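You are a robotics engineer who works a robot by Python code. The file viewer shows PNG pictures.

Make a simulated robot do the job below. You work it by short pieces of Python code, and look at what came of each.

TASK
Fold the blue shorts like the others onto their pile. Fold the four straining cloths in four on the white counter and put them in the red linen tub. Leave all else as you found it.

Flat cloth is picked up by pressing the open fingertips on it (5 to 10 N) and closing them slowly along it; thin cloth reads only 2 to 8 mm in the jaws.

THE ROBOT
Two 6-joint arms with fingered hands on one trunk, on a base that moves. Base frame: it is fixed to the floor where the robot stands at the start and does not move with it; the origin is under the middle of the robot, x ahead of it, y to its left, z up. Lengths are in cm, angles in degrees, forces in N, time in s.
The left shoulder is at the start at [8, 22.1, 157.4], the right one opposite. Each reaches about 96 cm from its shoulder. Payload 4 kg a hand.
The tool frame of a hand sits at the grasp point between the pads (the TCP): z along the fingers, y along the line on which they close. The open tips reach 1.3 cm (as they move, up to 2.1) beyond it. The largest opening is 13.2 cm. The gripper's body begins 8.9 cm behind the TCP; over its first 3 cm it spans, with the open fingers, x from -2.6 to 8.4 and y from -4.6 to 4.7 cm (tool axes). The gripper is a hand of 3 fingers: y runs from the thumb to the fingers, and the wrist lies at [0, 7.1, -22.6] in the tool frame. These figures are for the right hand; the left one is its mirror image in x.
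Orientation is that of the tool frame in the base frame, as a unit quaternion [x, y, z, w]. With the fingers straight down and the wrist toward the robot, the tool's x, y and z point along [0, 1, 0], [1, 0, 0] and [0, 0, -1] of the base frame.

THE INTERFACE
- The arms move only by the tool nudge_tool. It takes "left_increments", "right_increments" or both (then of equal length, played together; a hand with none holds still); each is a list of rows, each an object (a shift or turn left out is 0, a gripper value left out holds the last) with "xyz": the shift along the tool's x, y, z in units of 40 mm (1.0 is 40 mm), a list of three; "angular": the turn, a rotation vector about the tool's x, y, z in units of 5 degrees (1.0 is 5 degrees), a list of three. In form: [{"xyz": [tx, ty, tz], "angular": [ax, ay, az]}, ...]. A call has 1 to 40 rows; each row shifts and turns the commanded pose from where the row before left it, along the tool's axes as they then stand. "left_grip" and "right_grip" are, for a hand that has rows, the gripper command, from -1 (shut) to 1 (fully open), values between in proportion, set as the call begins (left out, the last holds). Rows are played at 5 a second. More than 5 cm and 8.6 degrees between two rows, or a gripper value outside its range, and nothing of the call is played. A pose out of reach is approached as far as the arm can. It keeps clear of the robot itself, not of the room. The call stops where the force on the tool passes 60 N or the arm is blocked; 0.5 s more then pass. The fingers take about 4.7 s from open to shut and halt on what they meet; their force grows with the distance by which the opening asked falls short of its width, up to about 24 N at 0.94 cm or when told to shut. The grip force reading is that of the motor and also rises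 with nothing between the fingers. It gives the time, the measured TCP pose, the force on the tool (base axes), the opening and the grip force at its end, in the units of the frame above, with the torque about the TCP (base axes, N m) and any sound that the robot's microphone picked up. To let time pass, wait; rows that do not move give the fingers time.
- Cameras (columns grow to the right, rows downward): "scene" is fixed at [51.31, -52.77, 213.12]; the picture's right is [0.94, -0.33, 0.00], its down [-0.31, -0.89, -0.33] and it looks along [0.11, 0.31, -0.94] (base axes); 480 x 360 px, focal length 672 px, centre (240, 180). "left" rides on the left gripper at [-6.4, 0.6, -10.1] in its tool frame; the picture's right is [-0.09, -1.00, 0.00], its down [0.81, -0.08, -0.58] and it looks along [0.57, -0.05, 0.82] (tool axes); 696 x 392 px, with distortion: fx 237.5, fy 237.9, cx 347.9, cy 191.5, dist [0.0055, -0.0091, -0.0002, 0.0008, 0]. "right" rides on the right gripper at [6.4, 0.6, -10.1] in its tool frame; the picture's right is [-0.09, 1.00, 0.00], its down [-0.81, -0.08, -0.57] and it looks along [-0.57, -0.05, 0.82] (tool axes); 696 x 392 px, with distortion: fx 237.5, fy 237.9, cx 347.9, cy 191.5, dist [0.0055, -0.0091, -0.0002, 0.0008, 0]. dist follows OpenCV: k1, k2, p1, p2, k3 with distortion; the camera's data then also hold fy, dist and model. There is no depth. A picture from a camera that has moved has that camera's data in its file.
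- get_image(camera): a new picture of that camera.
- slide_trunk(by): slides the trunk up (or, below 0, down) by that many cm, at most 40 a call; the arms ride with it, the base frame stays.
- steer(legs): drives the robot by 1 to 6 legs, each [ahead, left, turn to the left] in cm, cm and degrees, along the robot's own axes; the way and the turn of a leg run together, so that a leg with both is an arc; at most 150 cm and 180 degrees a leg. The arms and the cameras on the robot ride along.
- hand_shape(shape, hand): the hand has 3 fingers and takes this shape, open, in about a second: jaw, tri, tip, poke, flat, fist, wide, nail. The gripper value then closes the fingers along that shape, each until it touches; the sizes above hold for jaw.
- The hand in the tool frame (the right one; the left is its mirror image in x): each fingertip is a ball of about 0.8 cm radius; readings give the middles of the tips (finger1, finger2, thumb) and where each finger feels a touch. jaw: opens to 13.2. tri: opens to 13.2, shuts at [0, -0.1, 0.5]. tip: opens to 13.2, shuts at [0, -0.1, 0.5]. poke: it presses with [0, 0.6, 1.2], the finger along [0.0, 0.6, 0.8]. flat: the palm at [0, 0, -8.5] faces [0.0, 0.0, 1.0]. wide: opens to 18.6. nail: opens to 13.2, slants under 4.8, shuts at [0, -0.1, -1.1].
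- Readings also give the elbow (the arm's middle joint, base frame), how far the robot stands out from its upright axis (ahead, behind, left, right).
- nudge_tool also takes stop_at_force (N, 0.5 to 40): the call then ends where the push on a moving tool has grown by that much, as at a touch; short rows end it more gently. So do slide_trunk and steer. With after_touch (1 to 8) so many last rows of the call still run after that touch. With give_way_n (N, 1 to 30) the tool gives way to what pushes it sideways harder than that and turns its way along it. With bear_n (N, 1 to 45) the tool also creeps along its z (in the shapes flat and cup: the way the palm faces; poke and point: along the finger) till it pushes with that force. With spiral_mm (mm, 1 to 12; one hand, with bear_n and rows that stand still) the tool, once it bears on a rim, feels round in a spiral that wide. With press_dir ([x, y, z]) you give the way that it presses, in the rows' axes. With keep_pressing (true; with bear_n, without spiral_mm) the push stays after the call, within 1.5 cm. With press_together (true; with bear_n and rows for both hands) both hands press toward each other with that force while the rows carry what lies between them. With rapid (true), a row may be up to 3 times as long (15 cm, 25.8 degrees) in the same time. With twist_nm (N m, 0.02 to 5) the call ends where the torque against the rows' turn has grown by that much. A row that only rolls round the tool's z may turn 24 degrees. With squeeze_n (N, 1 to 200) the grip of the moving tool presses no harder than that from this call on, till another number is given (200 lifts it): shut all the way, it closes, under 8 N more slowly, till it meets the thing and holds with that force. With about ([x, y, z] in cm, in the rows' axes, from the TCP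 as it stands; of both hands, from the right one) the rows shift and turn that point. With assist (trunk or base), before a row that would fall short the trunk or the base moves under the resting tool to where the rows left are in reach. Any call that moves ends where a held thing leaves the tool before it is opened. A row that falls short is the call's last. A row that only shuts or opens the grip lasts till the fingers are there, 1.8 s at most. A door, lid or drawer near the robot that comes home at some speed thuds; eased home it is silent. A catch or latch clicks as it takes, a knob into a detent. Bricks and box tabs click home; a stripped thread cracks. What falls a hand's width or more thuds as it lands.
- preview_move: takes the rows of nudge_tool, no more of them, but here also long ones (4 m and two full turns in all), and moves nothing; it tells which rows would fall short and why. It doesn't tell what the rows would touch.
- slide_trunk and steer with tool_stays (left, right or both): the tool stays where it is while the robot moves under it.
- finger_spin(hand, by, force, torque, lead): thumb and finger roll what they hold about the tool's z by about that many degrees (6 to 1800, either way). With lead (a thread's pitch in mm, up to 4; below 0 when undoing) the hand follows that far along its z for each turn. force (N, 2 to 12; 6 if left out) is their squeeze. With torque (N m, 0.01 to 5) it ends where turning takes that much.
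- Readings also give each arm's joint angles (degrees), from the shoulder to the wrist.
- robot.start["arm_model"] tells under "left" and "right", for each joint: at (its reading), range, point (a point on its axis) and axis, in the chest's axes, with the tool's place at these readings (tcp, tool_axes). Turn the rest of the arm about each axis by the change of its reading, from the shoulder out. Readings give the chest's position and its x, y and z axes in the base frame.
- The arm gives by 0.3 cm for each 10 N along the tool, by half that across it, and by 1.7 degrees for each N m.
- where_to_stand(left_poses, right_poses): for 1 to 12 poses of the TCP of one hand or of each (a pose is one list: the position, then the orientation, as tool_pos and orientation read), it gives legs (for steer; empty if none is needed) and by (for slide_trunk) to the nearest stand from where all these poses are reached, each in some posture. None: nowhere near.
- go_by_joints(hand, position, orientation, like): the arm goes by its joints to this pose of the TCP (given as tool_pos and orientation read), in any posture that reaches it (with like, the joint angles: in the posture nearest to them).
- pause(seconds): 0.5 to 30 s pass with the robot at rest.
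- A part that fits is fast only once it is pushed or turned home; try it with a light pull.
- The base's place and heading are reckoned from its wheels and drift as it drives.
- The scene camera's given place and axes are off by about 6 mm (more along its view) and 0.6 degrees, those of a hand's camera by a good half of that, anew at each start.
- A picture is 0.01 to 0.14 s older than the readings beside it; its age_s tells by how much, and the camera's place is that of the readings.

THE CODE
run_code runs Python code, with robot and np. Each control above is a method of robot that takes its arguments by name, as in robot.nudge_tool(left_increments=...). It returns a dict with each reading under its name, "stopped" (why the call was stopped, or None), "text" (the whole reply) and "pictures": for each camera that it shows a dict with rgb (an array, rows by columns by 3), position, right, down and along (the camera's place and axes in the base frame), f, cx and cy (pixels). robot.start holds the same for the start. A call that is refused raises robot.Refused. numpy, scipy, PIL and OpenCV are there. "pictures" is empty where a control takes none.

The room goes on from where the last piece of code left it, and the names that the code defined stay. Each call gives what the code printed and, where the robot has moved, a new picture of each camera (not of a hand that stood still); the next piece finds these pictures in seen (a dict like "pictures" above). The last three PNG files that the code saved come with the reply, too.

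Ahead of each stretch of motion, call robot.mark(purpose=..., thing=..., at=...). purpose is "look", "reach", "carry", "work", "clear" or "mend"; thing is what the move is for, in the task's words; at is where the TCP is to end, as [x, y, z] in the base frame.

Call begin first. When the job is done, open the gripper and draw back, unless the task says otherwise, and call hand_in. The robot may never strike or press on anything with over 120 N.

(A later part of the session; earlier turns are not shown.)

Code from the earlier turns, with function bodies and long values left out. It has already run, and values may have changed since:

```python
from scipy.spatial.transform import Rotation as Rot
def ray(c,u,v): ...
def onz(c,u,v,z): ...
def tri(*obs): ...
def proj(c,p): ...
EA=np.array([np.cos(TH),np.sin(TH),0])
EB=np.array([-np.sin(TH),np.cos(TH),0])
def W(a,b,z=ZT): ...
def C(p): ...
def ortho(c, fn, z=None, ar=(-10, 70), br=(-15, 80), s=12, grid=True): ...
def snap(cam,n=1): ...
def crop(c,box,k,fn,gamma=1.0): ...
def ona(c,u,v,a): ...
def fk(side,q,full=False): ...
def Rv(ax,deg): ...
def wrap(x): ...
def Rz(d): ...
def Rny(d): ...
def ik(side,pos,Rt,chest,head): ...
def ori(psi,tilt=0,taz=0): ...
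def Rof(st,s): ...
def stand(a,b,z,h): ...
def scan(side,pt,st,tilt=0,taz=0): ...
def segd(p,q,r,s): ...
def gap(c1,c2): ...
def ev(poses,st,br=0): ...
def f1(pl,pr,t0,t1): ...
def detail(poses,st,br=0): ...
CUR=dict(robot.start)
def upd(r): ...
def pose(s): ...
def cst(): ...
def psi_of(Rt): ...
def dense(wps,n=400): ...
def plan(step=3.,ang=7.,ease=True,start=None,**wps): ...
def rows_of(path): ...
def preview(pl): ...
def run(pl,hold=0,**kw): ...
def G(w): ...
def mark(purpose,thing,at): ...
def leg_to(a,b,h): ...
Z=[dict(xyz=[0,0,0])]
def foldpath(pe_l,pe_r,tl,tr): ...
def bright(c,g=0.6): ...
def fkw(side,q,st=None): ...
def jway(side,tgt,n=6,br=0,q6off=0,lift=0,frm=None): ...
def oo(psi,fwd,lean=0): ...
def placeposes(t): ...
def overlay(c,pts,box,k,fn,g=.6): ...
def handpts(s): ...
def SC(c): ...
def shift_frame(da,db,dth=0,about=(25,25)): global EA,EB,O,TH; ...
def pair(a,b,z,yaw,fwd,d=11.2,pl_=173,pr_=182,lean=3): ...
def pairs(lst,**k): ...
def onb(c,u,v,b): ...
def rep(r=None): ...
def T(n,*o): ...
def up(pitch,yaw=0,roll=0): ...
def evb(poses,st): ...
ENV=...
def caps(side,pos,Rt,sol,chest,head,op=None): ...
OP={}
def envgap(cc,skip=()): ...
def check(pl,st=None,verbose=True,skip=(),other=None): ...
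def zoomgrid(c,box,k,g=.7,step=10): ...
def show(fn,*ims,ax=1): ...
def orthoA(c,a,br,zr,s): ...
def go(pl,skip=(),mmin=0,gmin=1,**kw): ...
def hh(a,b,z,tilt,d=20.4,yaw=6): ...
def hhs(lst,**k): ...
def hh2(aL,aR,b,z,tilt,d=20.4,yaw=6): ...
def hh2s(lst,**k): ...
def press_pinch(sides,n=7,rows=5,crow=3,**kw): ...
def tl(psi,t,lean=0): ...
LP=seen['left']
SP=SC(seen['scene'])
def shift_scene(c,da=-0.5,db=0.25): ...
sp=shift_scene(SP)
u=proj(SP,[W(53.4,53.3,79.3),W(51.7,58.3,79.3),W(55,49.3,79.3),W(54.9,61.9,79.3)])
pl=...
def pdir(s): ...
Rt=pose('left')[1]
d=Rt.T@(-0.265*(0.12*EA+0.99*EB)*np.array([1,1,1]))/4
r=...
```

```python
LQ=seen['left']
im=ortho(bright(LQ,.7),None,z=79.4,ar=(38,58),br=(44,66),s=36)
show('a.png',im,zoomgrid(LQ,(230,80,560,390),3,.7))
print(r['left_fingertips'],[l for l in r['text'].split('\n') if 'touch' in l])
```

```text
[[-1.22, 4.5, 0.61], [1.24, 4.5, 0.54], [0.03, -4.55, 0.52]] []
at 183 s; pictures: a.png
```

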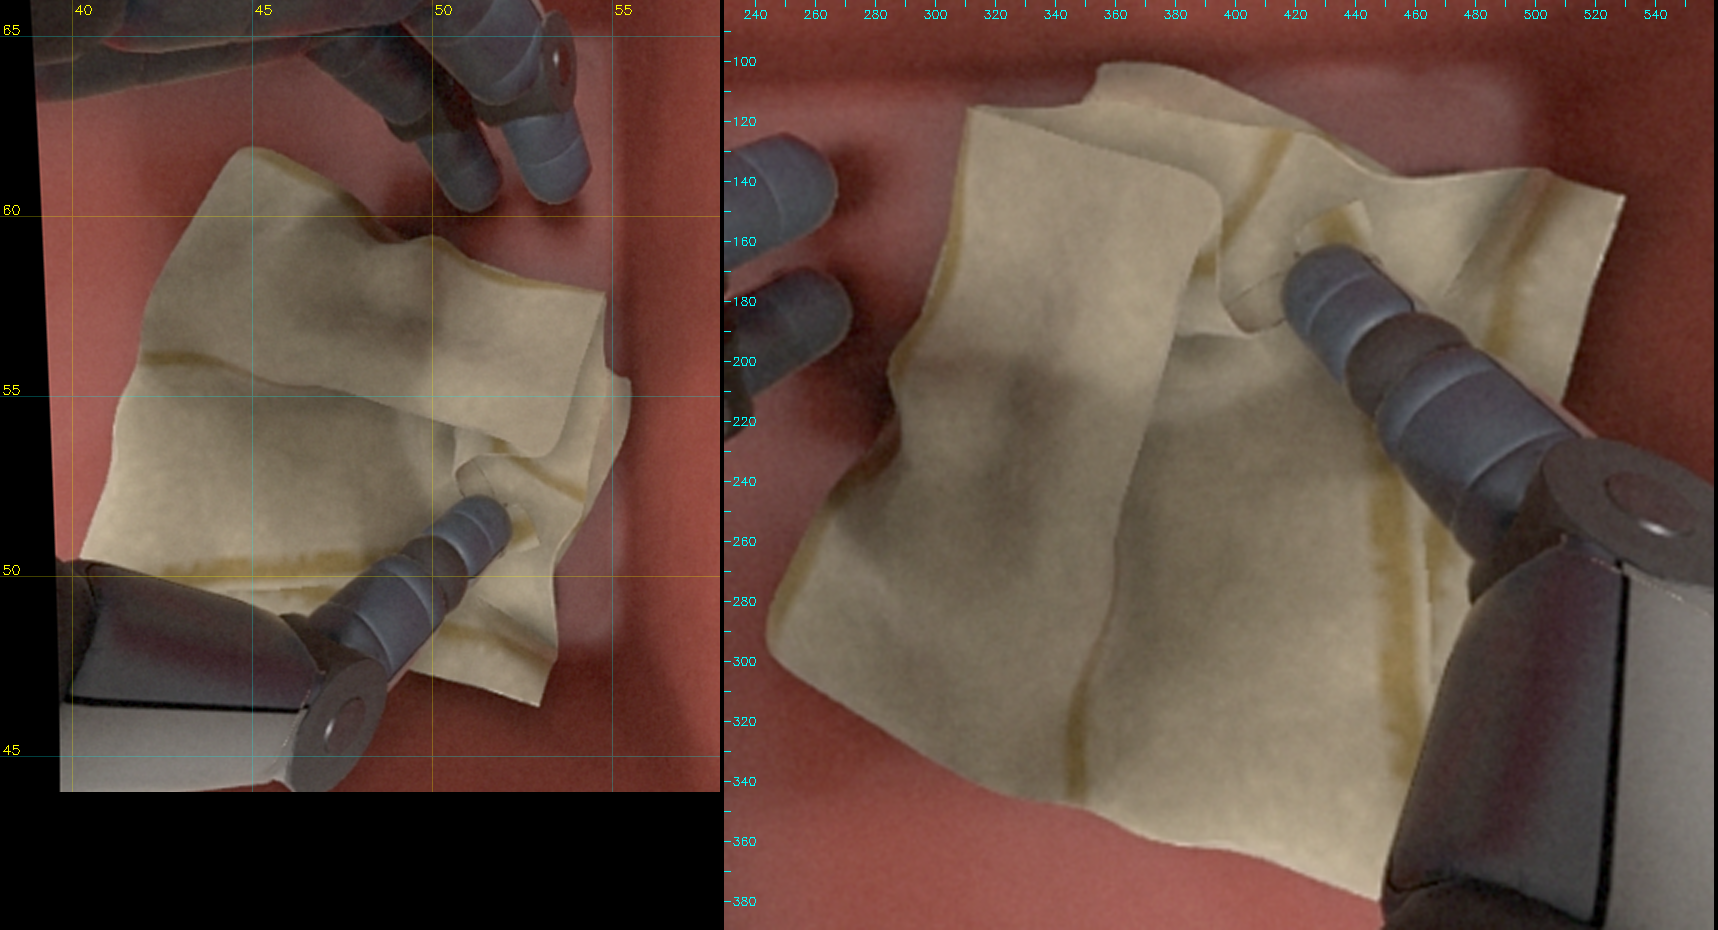

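```python
def two_tip(F,Tt,tilt=33,side='left'):
    """pose and opening that put the near finger's tip at F and the thumb's tip at Tt"""
    d=F-Tt;h=np.sqrt(d@d-1.22**2)/2;f=np.array([1.22,h,.52]);t=np.array([0,-h,.46])
    R0=oo(np.degrees(np.arctan2(d@EB,d@EA))-10,tilt)
    v=R0@(f-t);ax=np.cross(v,d);R1=Rot.from_rotvec(ax/np.linalg.norm(ax)*np.arcsin(np.linalg.norm(ax)/np.linalg.norm(v)/np.linalg.norm(d))).as_matrix()@R0
    return (F-R1@f,R1),2*h-1.65
F0=np.array([50.5,57.0]);T0=np.array([50.0,51.6])
pA,op=two_tip(W(*F0,79.75),W(*T0,79.85));print(op,C(pA[0]),psi_of(pA[1]))
OP.update(left=op)
pl=plan(step=.8,ang=3,left=[(pose('left')[0]+[0,0,2.6],pose('left')[1]),(pA[0]+[0,0,2.6],pA[1])])
r=run(pl,hold=1)if False else None
p0=pose('left')
r=run(plan(step=1.3,left=[(p0[0]+[0,0,2.6],p0[1])]))
r=go(plan(step=.45,ang=2,left=[(pA[0]+[0,0,2.4],pA[1]),(pA[0]+[0,0,.3],pA[1])]),skip=('beige',),left_grip=G(op))
r=upd(robot.nudge_tool(left_increments=Z*6,bear_n=6,press_dir=pdir('left')));rep(r);print([C(p) for p in handpts('left')[:3]],r['left_fingertips'])
```

```text
3.635035477648191 [50.47 54.15 80.54] 74.10718123315712
l C [51.12 55.81 82.82] psi 85 z [ 0.54  0.05 -0.84] F [-1.6  1.  -0.4] w 7.41 gf 0.0 q [4.4, 43.9, 0.0, 41.1, 42.5, -67.8, 56.2]
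r C [27.55 12.44 85.97] psi -97 z [ 0.02  0.18 -0.98] F [ 1.1  0.2 -0.7] w 2.34 gf 0.1 q [12.9, 20.5, 0.0, 87.5, 52.6, -105.7, 100.1]
t 184.4 chest [-30.76  35.05 133.98] head 0.1
rows 12 margin {'left': (5.5, 12, 'j3')} jump {'left': 3} gap (32.2, 12) unreach [] 
   env {'left': (1.0, 'tubR', 8, 10)} qend {'left': [4, 52, 0, 20, 47, -67, 39]}
l C [50.5  54.18 80.84] psi 74 z [ 0.54 -0.05 -0.84] F [-1.   0.9 -0.1] w 3.63 gf 0.1 q [4.7, 49.0, 0.0, 28.0, 45.7, -69.9, 42.0]
r C [27.54 12.43 85.98] psi -97 z [ 0.02  0.18 -0.98] F [ 0.9  0.5 -0.7] w 2.34 gf 0.0 q [12.9, 20.5, 0.0, 87.5, 52.6, -105.7, 100.1]
t 187.1 chest [-30.75  35.05 133.98] head 0.1
!! left_touch: [-, -, [0.54, -2.91, 1.51]]
l C [50.65 54.17 80.24] psi 74 z [ 0.54 -0.05 -0.84] F [-1.6  1.   6.5] w 3.47 gf 0.0 q [4.7, 52.3, 0.0, 20.3, 47.0, -66.8, 38.4]
r C [27.51 12.42 86.  ] psi -97 z [ 0.03  0.18 -0.98] F [-0.1  0.2 -0.2] w 2.34 gf 0.0 q [12.9, 20.5, 0.0, 87.4, 52.6, -105.7, 100.1]
t 188.9 chest [-30.87  35.03 133.99] head 0.1
[array([52.58, 56.32, 80.78]), array([50.64, 56.91, 79.42]), array([50.06, 51.51, 79.54])] [[-1.19, 2.65, 0.48], [1.25, 2.52, 0.53], [0.06, -2.78, 0.41]]
at 189 s; pictures: scene, left
```

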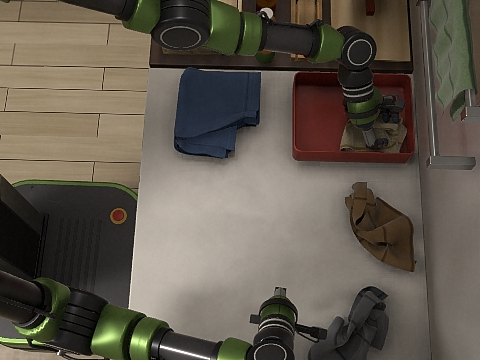

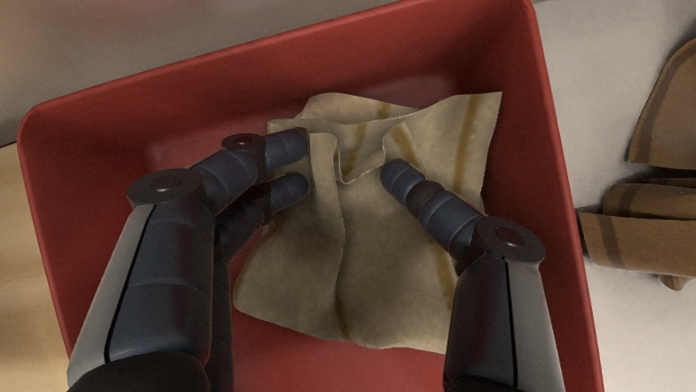

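```python
def seq_two(Fs,Ts,zf=79.5,zt=79.58):
    ps=[two_tip(W(*f,zf),W(*t,zt))[0] for f,t in zip(Fs,Ts)];return rows_of(ps)
f=np.linspace(0,1,7)[:,None]
F1,T1=np.array([50.6,56.9]),np.array([50.06,51.5]);F2,T2=np.array([49.9,60.1]),np.array([50.3,54.7]);T3=np.array([50.8,51.0])
r=upd(robot.nudge_tool(left_increments=seq_two(F1+(F2-F1)*f,T1+(T2-T1)*f),bear_n=6,press_dir=pdir('left')));rep(r);print([C(p) for p in handpts('left')[:3]])
A=snap('left')
f=np.linspace(0,1,8)[:,None];op3=two_tip(W(*F2,79.5),W(*T3,79.58))[1];print(op3)
r=upd(robot.nudge_tool(left_increments=seq_two(F2+0*f,T2+(T3-T2)*f),bear_n=6,press_dir=pdir('left'),left_grip=G(op3)));rep(r);print([C(p) for p in handpts('left')[:3]])
show('a.png',A['rgb'])
```

```text
l C [50.29 57.35 80.22] psi 84 z [ 0.55  0.03 -0.84] F [-1.1 -0.2  4.8] w 3.63 gf 0.1 q [6.1, 44.4, 0.0, 35.4, 44.6, -66.0, 50.0]
r C [27.52 12.4  85.98] psi -97 z [ 0.02  0.18 -0.98] F [-0.2  0.  -0.3] w 2.34 gf 0.1 q [12.9, 20.5, 0.0, 87.4, 52.6, -105.7, 100.1]
t 190.8 chest [-30.84  35.01 133.98] head 0.1
[array([51.83, 59.81, 80.75]), array([49.82, 60.05, 79.39]), array([50.16, 54.63, 79.53])]
7.4130017102503025
!! left_touch: [-, [1.63, 3.89, 1.42], -]
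l C [50.62 55.73 80.13] psi 90 z [ 0.54  0.06 -0.84] F [-1.6  3.1  5.2] w 5.73 gf 3.3 q [4.3, 43.1, 0.0, 37.3, 45.5, -61.4, 56.5]
r C [27.53 12.42 85.99] psi -97 z [ 0.02  0.18 -0.98] F [-0.   0.4 -0.2] w 2.34 gf 0.1 q [12.9, 20.5, 0.0, 87.4, 52.6, -105.7, 100.1]
t 192.9 chest [-30.84  35.03 133.99] head 0.1
[array([51.82, 59.15, 80.6 ]), array([49.97, 59.62, 79.24]), array([50.79, 52.03, 79.54])]
at 193 s; pictures: scene, left, a.png
```

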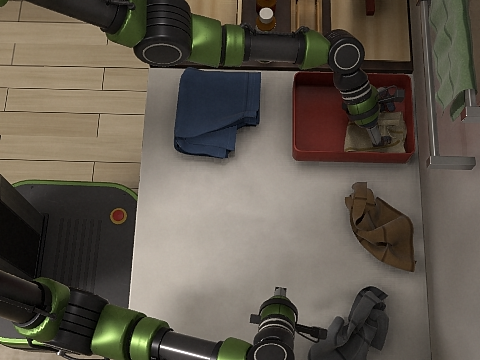

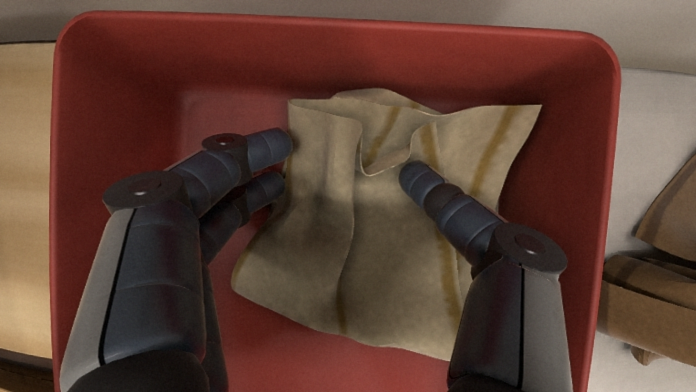

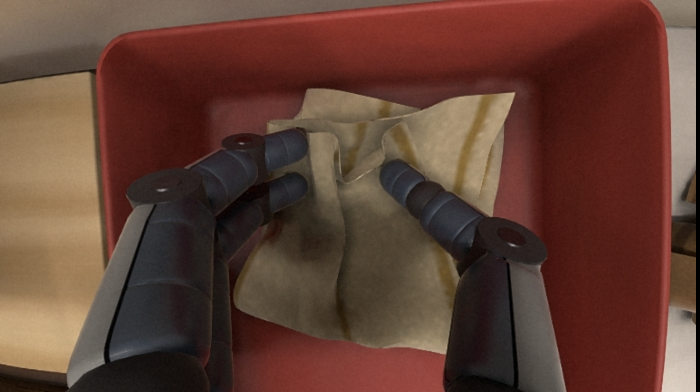

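```python
p0=pose('left');LR0=seen['left']
r=run(plan(step=1.3,left=[(p0[0]+[0,0,3.5],p0[1])]),left_grip=G(5.7))
LR=snap('left');SR=SC(snap('scene'))
show('a.png',ortho(bright(LR,.7),None,z=79.4,ar=(38,58),br=(44,66),s=36),zoomgrid(LR,(250,40,540,320),3,.7))
```

```text
l C [50.48 55.6  83.33] psi 90 z [ 0.54  0.05 -0.84] F [-1.3  1.2 -0.5] w 5.66 gf 0.1 q [4.2, 40.5, 0.0, 47.6, 43.1, -66.9, 62.5]
r C [27.54 12.43 85.98] psi -97 z [ 0.02  0.18 -0.98] F [ 0.3  0.1 -0.4] w 2.34 gf 0.0 q [12.9, 20.5, 0.0, 87.5, 52.6, -105.7, 100.1]
t 194.9 chest [-30.76  35.05 133.98] head 0.1
at 195 s; pictures: scene, left, a.png
```

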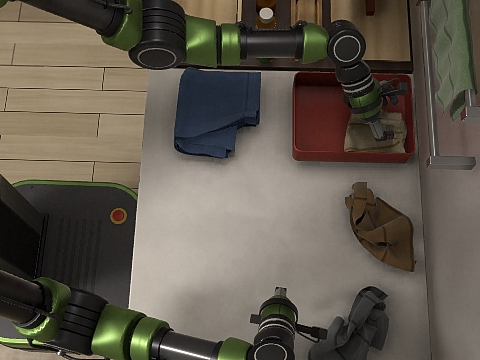

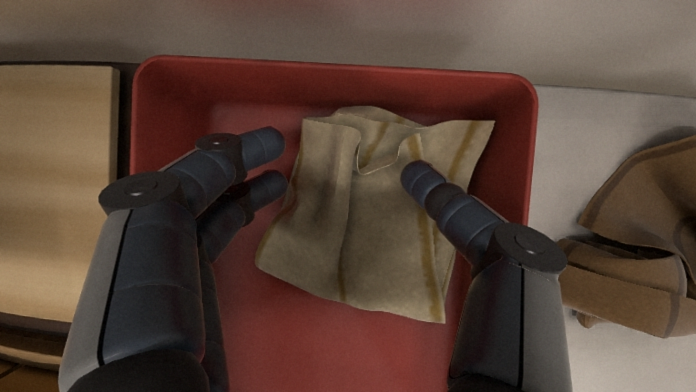

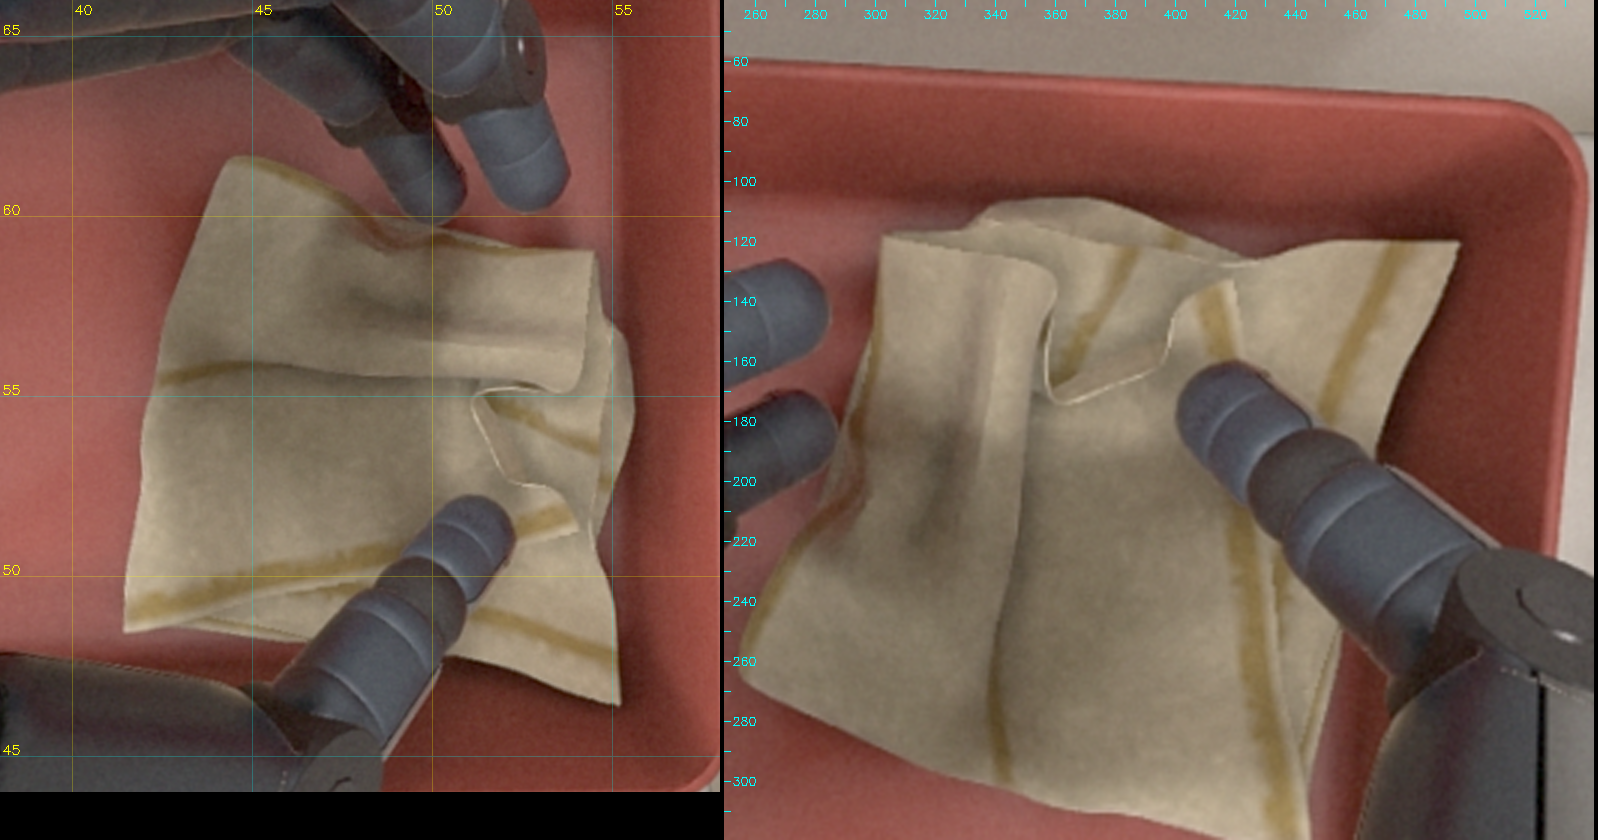

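```python
show('a.png',zoomgrid(LR0,(330,80,470,200),6,.7),zoomgrid(LR,(320,90,460,210),6,.7))
T('U bottom',(LR0,366,176),(LR,362,174));T('curl right',(LR0,411,155),(LR,397,158));T('corner',(LR0,437,121),(LR,419,134));T('2nd corner',(LR0,541,104),(LR,494,121));T('ridge',(LR0,289,100),(LR,303,119))
```

```text
U bottom [51.09 54.78 78.11] [0.05, 0.05]
curl right [52.34 52.51 79.08] [0.01, 0.01]
corner [53.99 51.41 79.71] [0.1, 0.1]
2nd corner [54.56 47.67 81.53] [0.02, 0.02]
ridge [53.51 58.16 83.13] [0.0, 0.0]
at 195 s; pictures: a.png
```

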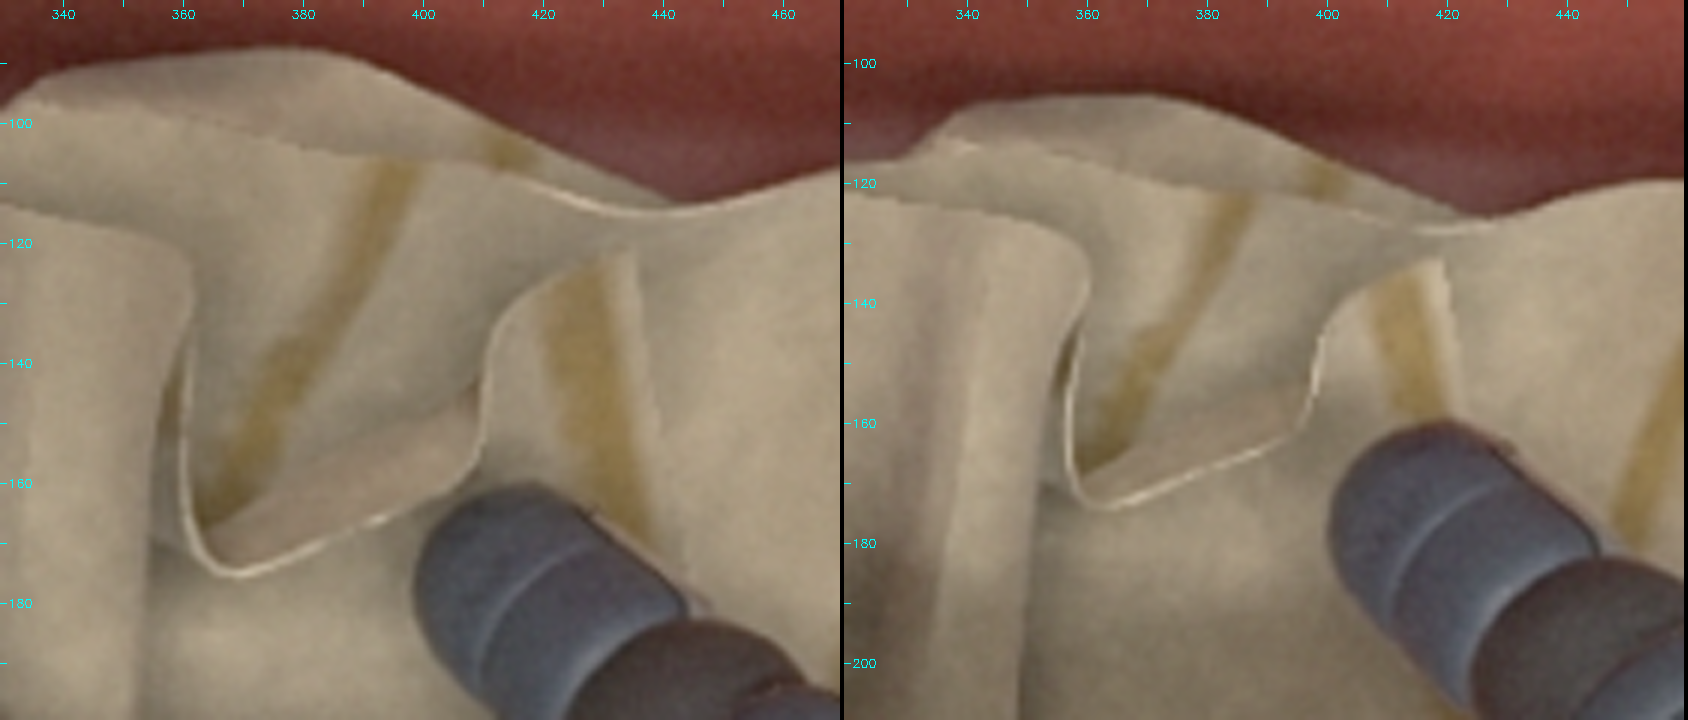

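```python
r=run(plan(step=1.6,left=[(W(51,54,87),oo(90,33,0))]))
r=upd(robot.hand_shape(shape='tip',hand='left'));rep(r);print(r['left_fingertips'])
LS=snap('left')
T('U bottom',(LS,0,0),(LR,362,174)) if False else None
show('a.png',zoomgrid(LS,(230,60,500,330),3,.7))
```

```text
l C [51.07 53.98 87.  ] psi 90 z [ 0.54 -0.   -0.84] F [-1.1  1.6 -0.3] w 5.66 gf 0.1 q [3.9, 40.8, 0.0, 52.4, 45.5, -70.1, 66.6]
r C [27.54 12.43 85.98] psi -97 z [ 0.02  0.18 -0.98] F [ 0.2  0.1 -0.2] w 2.34 gf 0.1 q [12.9, 20.5, 0.0, 87.5, 52.6, -105.7, 100.1]
t 196.3 chest [-30.76  35.05 133.98] head 0.1
l C [51.09 53.96 87.  ] psi 90 z [ 0.55 -0.   -0.84] F [-1.   1.5 -0.4] w 13.14 gf 0.1 q [3.9, 40.8, 0.0, 52.3, 45.5, -70.1, 66.6]
r C [27.54 12.43 85.97] psi -97 z [ 0.02  0.18 -0.98] F [ 0.3  0.1 -0.5] w 2.34 gf 0.1 q [12.9, 20.5, 0.0, 87.5, 52.6, -105.7, 100.1]
t 197.2 chest [-30.76  35.05 133.98] head 0.1
[[-1.24, 7.26, 0.62], [1.16, 7.18, 0.59], [0.03, -7.27, 0.54]]
at 197 s; pictures: scene, left, a.png
```

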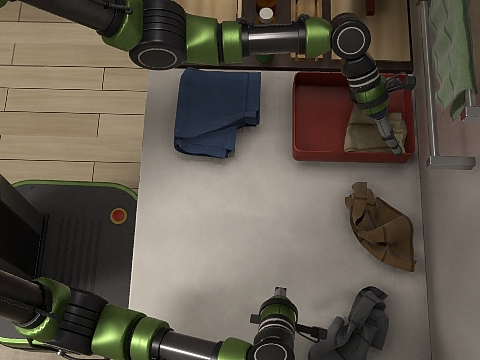

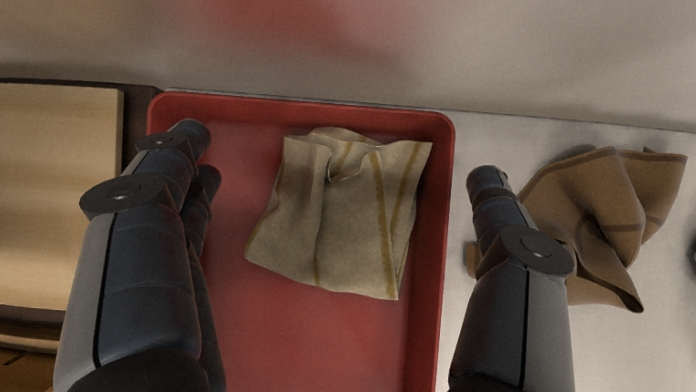

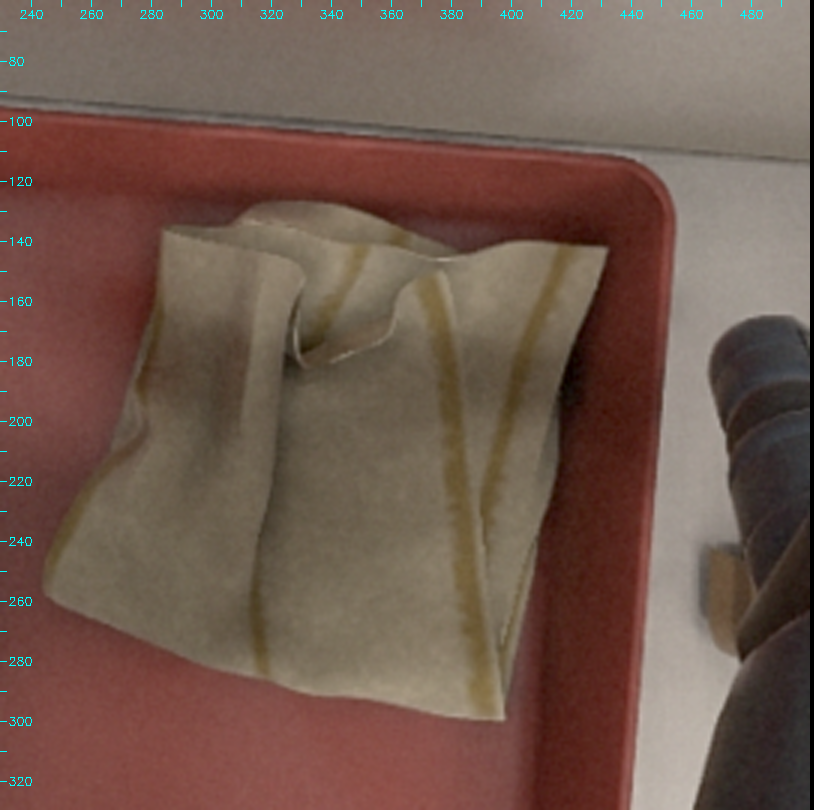

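```python
T('U bottom',(LS,332,181),(LR,362,174));T('curl right',(LS,360,168),(LR,397,158));T('corner',(LS,377,150),(LR,419,134));T('2nd corner',(LS,432,142),(LR,494,121));T('ridge',(LS,284,135.5),(LR,303,119));T('ridge in',(LS,331,151),(LR,360,136));T('stripe2',(LS,350,141),(LR,385,122));T('crease R',(LS,397.5,299.5),(LR,444,323))
r=upd(robot.nudge_tool(left_increments=Z*3,left_grip=G(1.8)));rep(r);print(r['left_fingertips'])
```

```text
U bottom [51.07 54.89 80.85] [0.04, 0.04]
curl right [52.24 52.79 80.46] [0.05, 0.05]
corner [53.72 51.62 80.7 ] [0.03, 0.03]
2nd corner [54.48 47.81 81.77] [0.02, 0.02]
ridge [54.59 59.17 78.78] [0.03, 0.03]
ridge in [53.45 55.16 80.16] [0.02, 0.02]
stripe2 [54.17 53.78 81.14] [0.02, 0.02]
crease R [42.19 49.08 80.74] [0.01, 0.01]
l C [51.09 53.96 86.99] psi 90 z [ 0.55 -0.   -0.84] F [-1.3  1.7 -0.5] w 1.79 gf 0.1 q [3.9, 40.8, 0.0, 52.3, 45.5, -70.1, 66.6]
r C [27.54 12.43 85.97] psi -97 z [ 0.02  0.18 -0.98] F [ 0.5 -0.3 -0.5] w 2.34 gf 0.0 q [12.9, 20.5, 0.0, 87.5, 52.6, -105.7, 100.1]
t 200.1 chest [-30.76  35.05 133.98] head 0.1
[[-1.19, 1.58, 0.54], [1.16, 1.58, 0.49], [-0.04, -1.75, 0.39]]
at 200 s; pictures: scene, left
```

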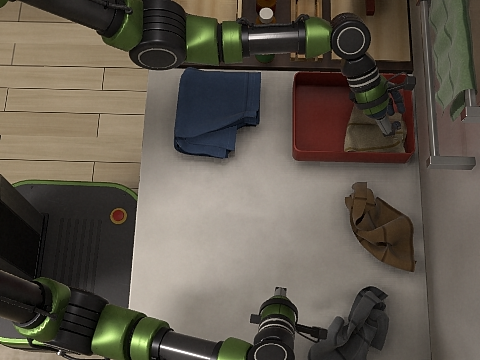

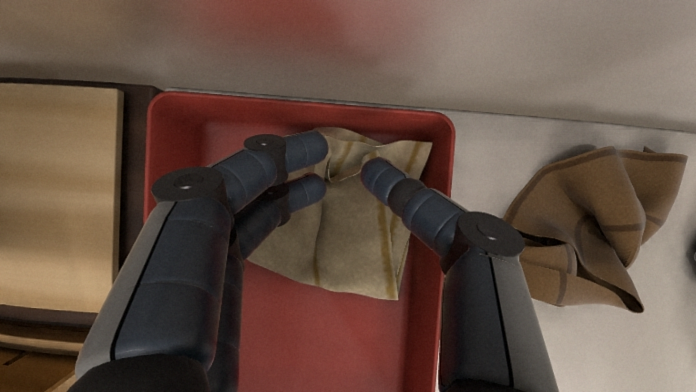

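```python
OP.update(left=1.8)
pA=(W(46.3,52.4,80.6),oo(90,22,0))
r=go(plan(step=1.6,left=[(W(47.5,52.8,84),oo(90,25,0)),pA]),skip=('beige',))
if r:
    r=upd(robot.nudge_tool(left_increments=Z*5,bear_n=4,press_dir=pdir('left')));rep(r)
    z=pose('left')[0][2]
    pl=plan(step=1.2,left=[(W(42,54.2,z-.05),oo(95,16,0)),(W(37.6,55.2,z-.12),oo(98,10,0))]);check(pl,skip=('beige','table'))
    r=run(pl,bear_n=4,press_dir=pdir('left'))
```

```text
rows 7 margin {'left': (29.3, 7, 'j3')} jump {'left': 2} gap (32.2, 7) unreach [] 
   env {'left': (-0.5, 'tubR', 8, 7)} qend {'left': [2, 41, 0, 44, 44, -71, 70]}
!! left_touch: [-, -, [0.32, -5.39, -3.47]]
l C [46.33 52.48 80.83] psi 90 z [ 0.38 -0.   -0.93] F [-0.3  2.5  3.1] w 1.76 gf 0.1 q [2.4, 39.2, 0.0, 48.1, 43.4, -72.4, 71.5]
r C [27.54 12.45 85.99] psi -97 z [ 0.02  0.18 -0.98] F [ 0.3  0.1 -0.3] w 2.34 gf 0.0 q [12.9, 20.5, 0.0, 87.5, 52.6, -105.7, 100.1]
t 201.9 chest [-30.79  35.06 133.99] head 0.1
!! left_touch: [-, -, [0.37, -5.47, -3.56]]
l C [46.33 52.49 80.75] psi 90 z [ 0.38 -0.01 -0.93] F [-1.1  3.   3.7] w 1.83 gf 0.1 q [2.6, 39.5, 0.0, 47.4, 43.7, -72.3, 71.2]
r C [27.53 12.45 85.99] psi -97 z [ 0.02  0.18 -0.98] F [ 0.1 -0.1 -0.3] w 2.34 gf 0.1 q [12.9, 20.5, 0.0, 87.4, 52.6, -105.7, 100.1]
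t 203.0 chest [-30.83  35.07 133.99] head 0.1
rows 9 margin {'left': (30.7, 9, 'j5')} jump {'left': 3} gap (32.2, 9) unreach [] 
   env {'left': (-0.1, 'tubR', 8, 1)} qend {'left': [5, 30, 0, 65, 41, -84, 89]}
l C [37.5  55.14 80.22] psi 98 z [ 0.17  0.01 -0.99] F [ 0.1 -0.1  0.9] w 1.83 gf 0.1 q [5.1, 28.7, 0.0, 67.0, 40.4, -84.8, 89.6]
r C [27.53 12.43 85.99] psi -97 z [ 0.02  0.18 -0.98] F [ 0.4  0.1 -0.4] w 2.34 gf 0.0 q [12.9, 20.5, 0.0, 87.4, 52.6, -105.7, 100.1]
t 205.3 chest [-30.82  35.04 133.98] head 0.1
at 205 s; pictures: scene, left
```

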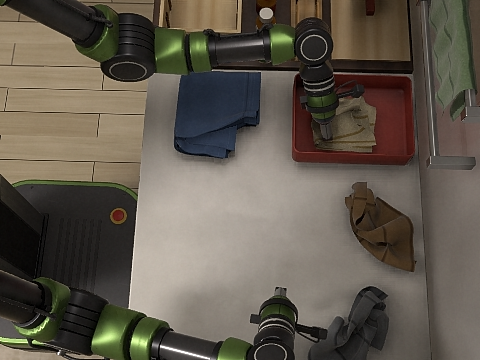

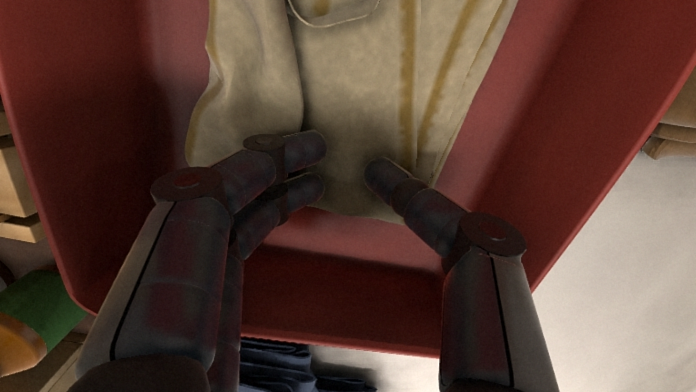

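```python
LAST={}
_check=check
def go(pl,skip=(),mmin=0,gmin=1,emin=0.3,**kw):
    m,g,bad=check(pl,skip=skip);st=cst();e=99;qs={s:np.array(CUR[s+'_joint angles'],float) for s in pl}
    for s in pl:
        for p,Rt in pl[s][1:]:
            so=ik(s,p,Rt,*st)
            if so:
                x=min(so,key=lambda x:np.abs(x[0]-qs[s]).sum());qs[s]=x[0];e=min(e,envgap(caps(s,p,Rt,x,*st),skip)[0])
    if bad or m<mmin or g<gmin or e<emin: print('NOT RUN');return None
    return run(pl,**kw)
del ENV['beige']
ENV.update(tubN=(30.8,31.4,47,66,78,83.7),tubF=(55.8,56.5,47,66,78,83.7),tubR=(30.8,56.5,47,47.6,78,83.7),tubL=(30.8,56.5,65.5,66.1,78,83.7))
pl=plan(step=1.8,ang=7,left=[(W(38.5,55.5,83.5),oo(102,8,0)),(W(42,56,85.5),oo(135,4,-2)),(W(44.5,56,84),oo(166,0,-3))])
r=go(pl)
LT=snap('left');ST_=SC(snap('scene'))
show('a.png',ortho(bright(LT,.7),None,z=80,ar=(32,54),br=(46,68),s=34),ortho(bright(ST_,.7),None,z=80,ar=(32,54),br=(46,68),s=34))
```

```text
rows 13 margin {'left': (10.4, 13, 'j6')} jump {'left': 8} gap (32.2, 13) unreach [] 
   env {'left': (1.3, 'table', 5, 1)} qend {'left': [1, 39, 0, 56, 15, -56, 162]}
l C [44.53 55.98 83.96] psi 166 z [ 0.   -0.05 -1.  ] F [-0.3 -0.1 -0.1] w 1.83 gf 0.1 q [1.8, 37.9, 0.0, 58.3, 14.7, -57.4, 161.7]
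r C [27.54 12.43 85.98] psi -97 z [ 0.02  0.18 -0.98] F [ 0.3  0.1 -0.6] w 2.34 gf 0.1 q [12.9, 20.5, 0.0, 87.5, 52.6, -105.7, 100.1]
t 208.5 chest [-30.77  35.04 133.98] head 0.1
at 209 s; pictures: scene, left, a.png
```

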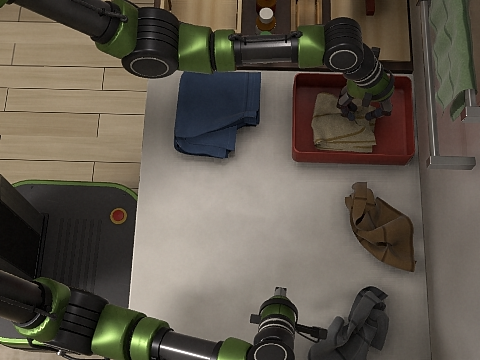

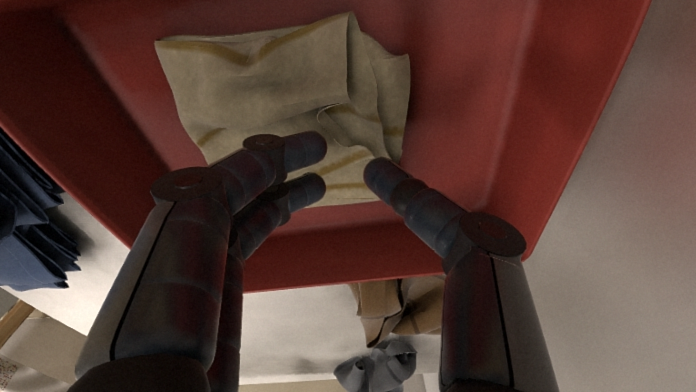

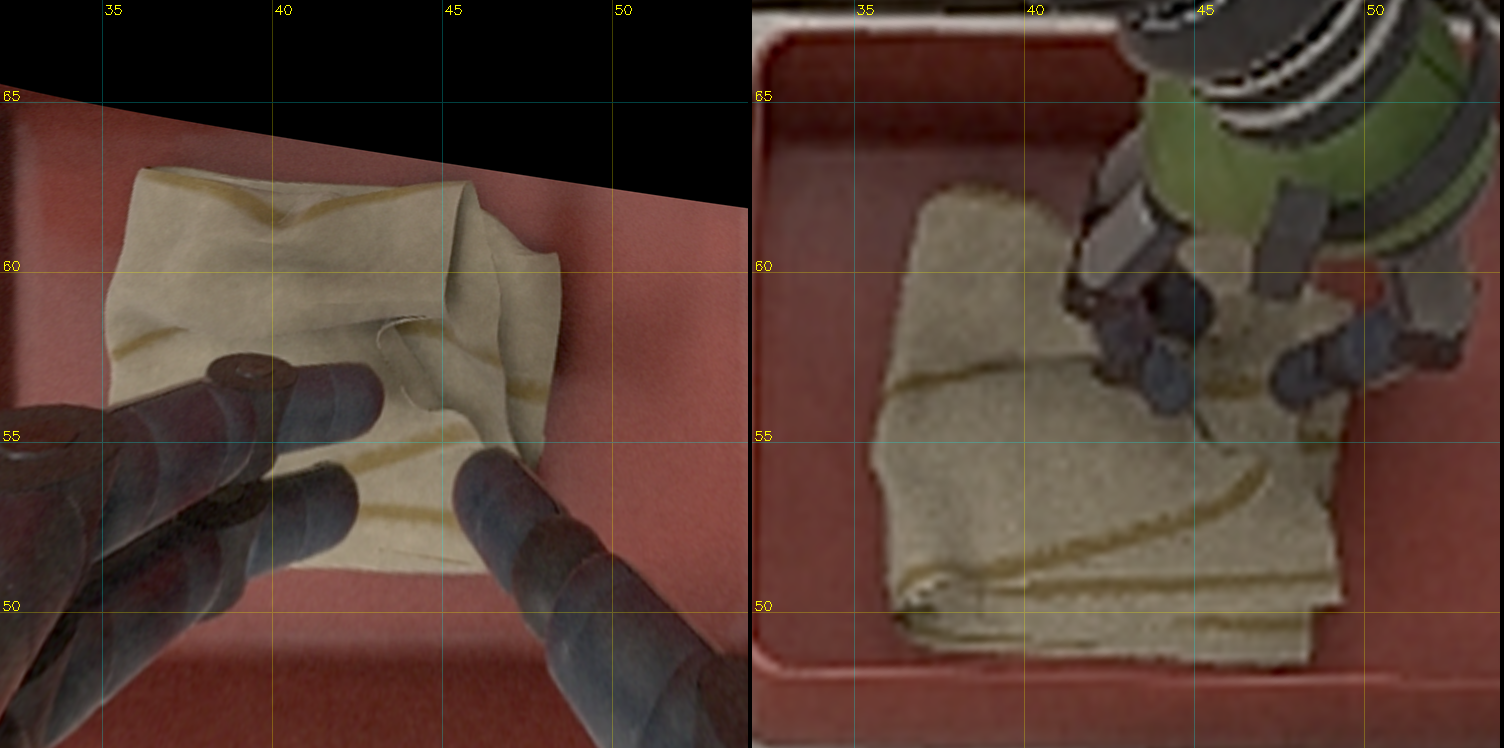

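```python
pl=plan(step=1.2,left=[(W(44.1,56.5,80.3),oo(167,0,-1))]);r=go(pl,stop_at_force=3)
A=snap('left')
r=upd(robot.nudge_tool(left_increments=Z*2,left_grip=-1,squeeze_n=8));rep(r);print(r['left_fingertips'])
B=snap('left')
show('a.png',zoomgrid(A,(250,60,460,260),4,.55),zoomgrid(B,(250,60,460,260),4,.55))
```

```text
rows 5 margin {'left': (10.5, 1, 'j6')} jump {'left': 2} gap (32.2, 5) unreach [] 
   env {'left': (0.7, 'table', 7, 5)} qend {'left': [1, 39, 0, 50, 13, -50, 161]}
l C [44.07 56.5  80.37] psi 167 z [-0.   -0.02 -1.  ] F [-0.1 -0.4  0.2] w 1.83 gf 0.0 q [1.6, 37.4, 0.0, 53.2, 13.1, -52.1, 161.6]
r C [27.54 12.43 85.97] psi -97 z [ 0.02  0.18 -0.98] F [ 0.2 -0.  -0.6] w 2.34 gf 0.1 q [12.9, 20.5, 0.0, 87.5, 52.6, -105.7, 100.1]
t 210.5 chest [-30.76  35.04 133.98] head 0.1
l C [44.09 56.49 80.31] psi 167 z [-0.   -0.02 -1.  ] F [-0.2 -0.2  0.9] w 0.0 gf 7.9 q [1.6, 37.5, 0.0, 53.0, 13.2, -52.0, 161.5]
r C [27.53 12.43 85.98] psi -97 z [ 0.02  0.18 -0.98] F [ 0.2 -0.  -0.6] w 2.34 gf 0.0 q [12.9, 20.5, 0.0, 87.5, 52.6, -105.7, 100.1]
t 212.2 chest [-30.78  35.03 133.98] head 0.1
[[-1.18, 0.28, 0.59], [1.27, 0.28, 0.61], [0.01, -0.33, 0.43]]
at 212 s; pictures: scene, left, a.png
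```

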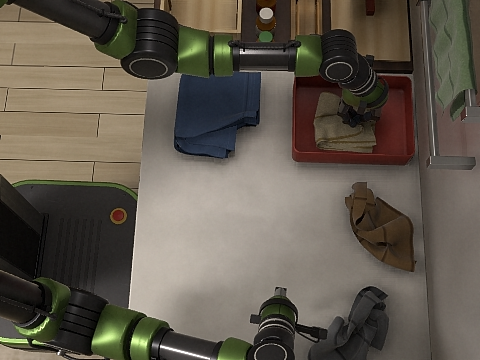

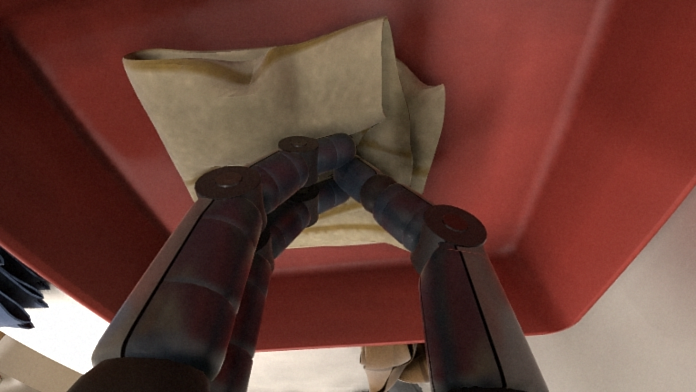

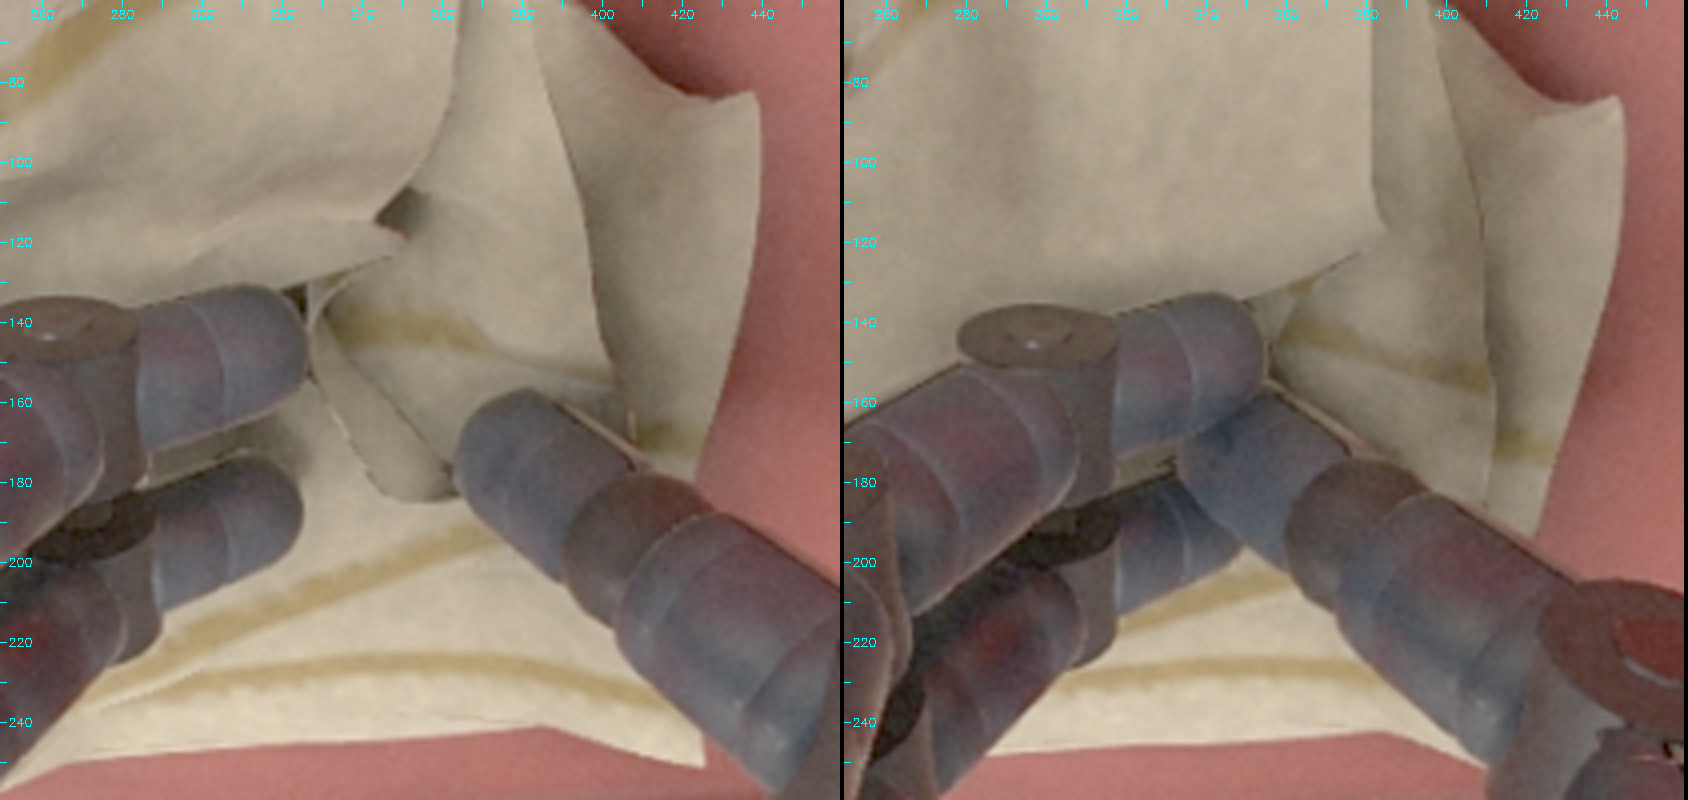

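```python
pl=plan(step=1,left=[(W(44.4,55.5,82.3),oo(167,0,-1))]);r=go(pl)
A=snap('left');ST_=SC(snap('scene'))
show('a.png',zoomgrid(A,(230,30,460,260),4,.55),ortho(bright(ST_,.7),None,z=80,ar=(32,54),br=(46,68),s=34))
```

```text
rows 4 margin {'left': (8.5, 4, 'j6')} jump {'left': 1} gap (32.2, 4) unreach [] 
   env {'left': (1.1, 'table', 7, 1)} qend {'left': [0, 39, 0, 53, 12, -53, 164]}
l C [44.41 55.55 82.3 ] psi 167 z [-0.   -0.02 -1.  ] F [-0.2 -0.2 -0.4] w 0.0 gf 3.1 q [0.5, 37.9, 0.0, 55.8, 11.3, -54.8, 163.7]
r C [27.54 12.43 85.97] psi -97 z [ 0.02  0.18 -0.98] F [ 0.2 -0.2 -0.3] w 2.34 gf 0.0 q [12.9, 20.5, 0.0, 87.5, 52.6, -105.7, 100.1]
t 213.7 chest [-30.76  35.04 133.98] head 0.1
at 214 s; pictures: scene, left, a.png
```

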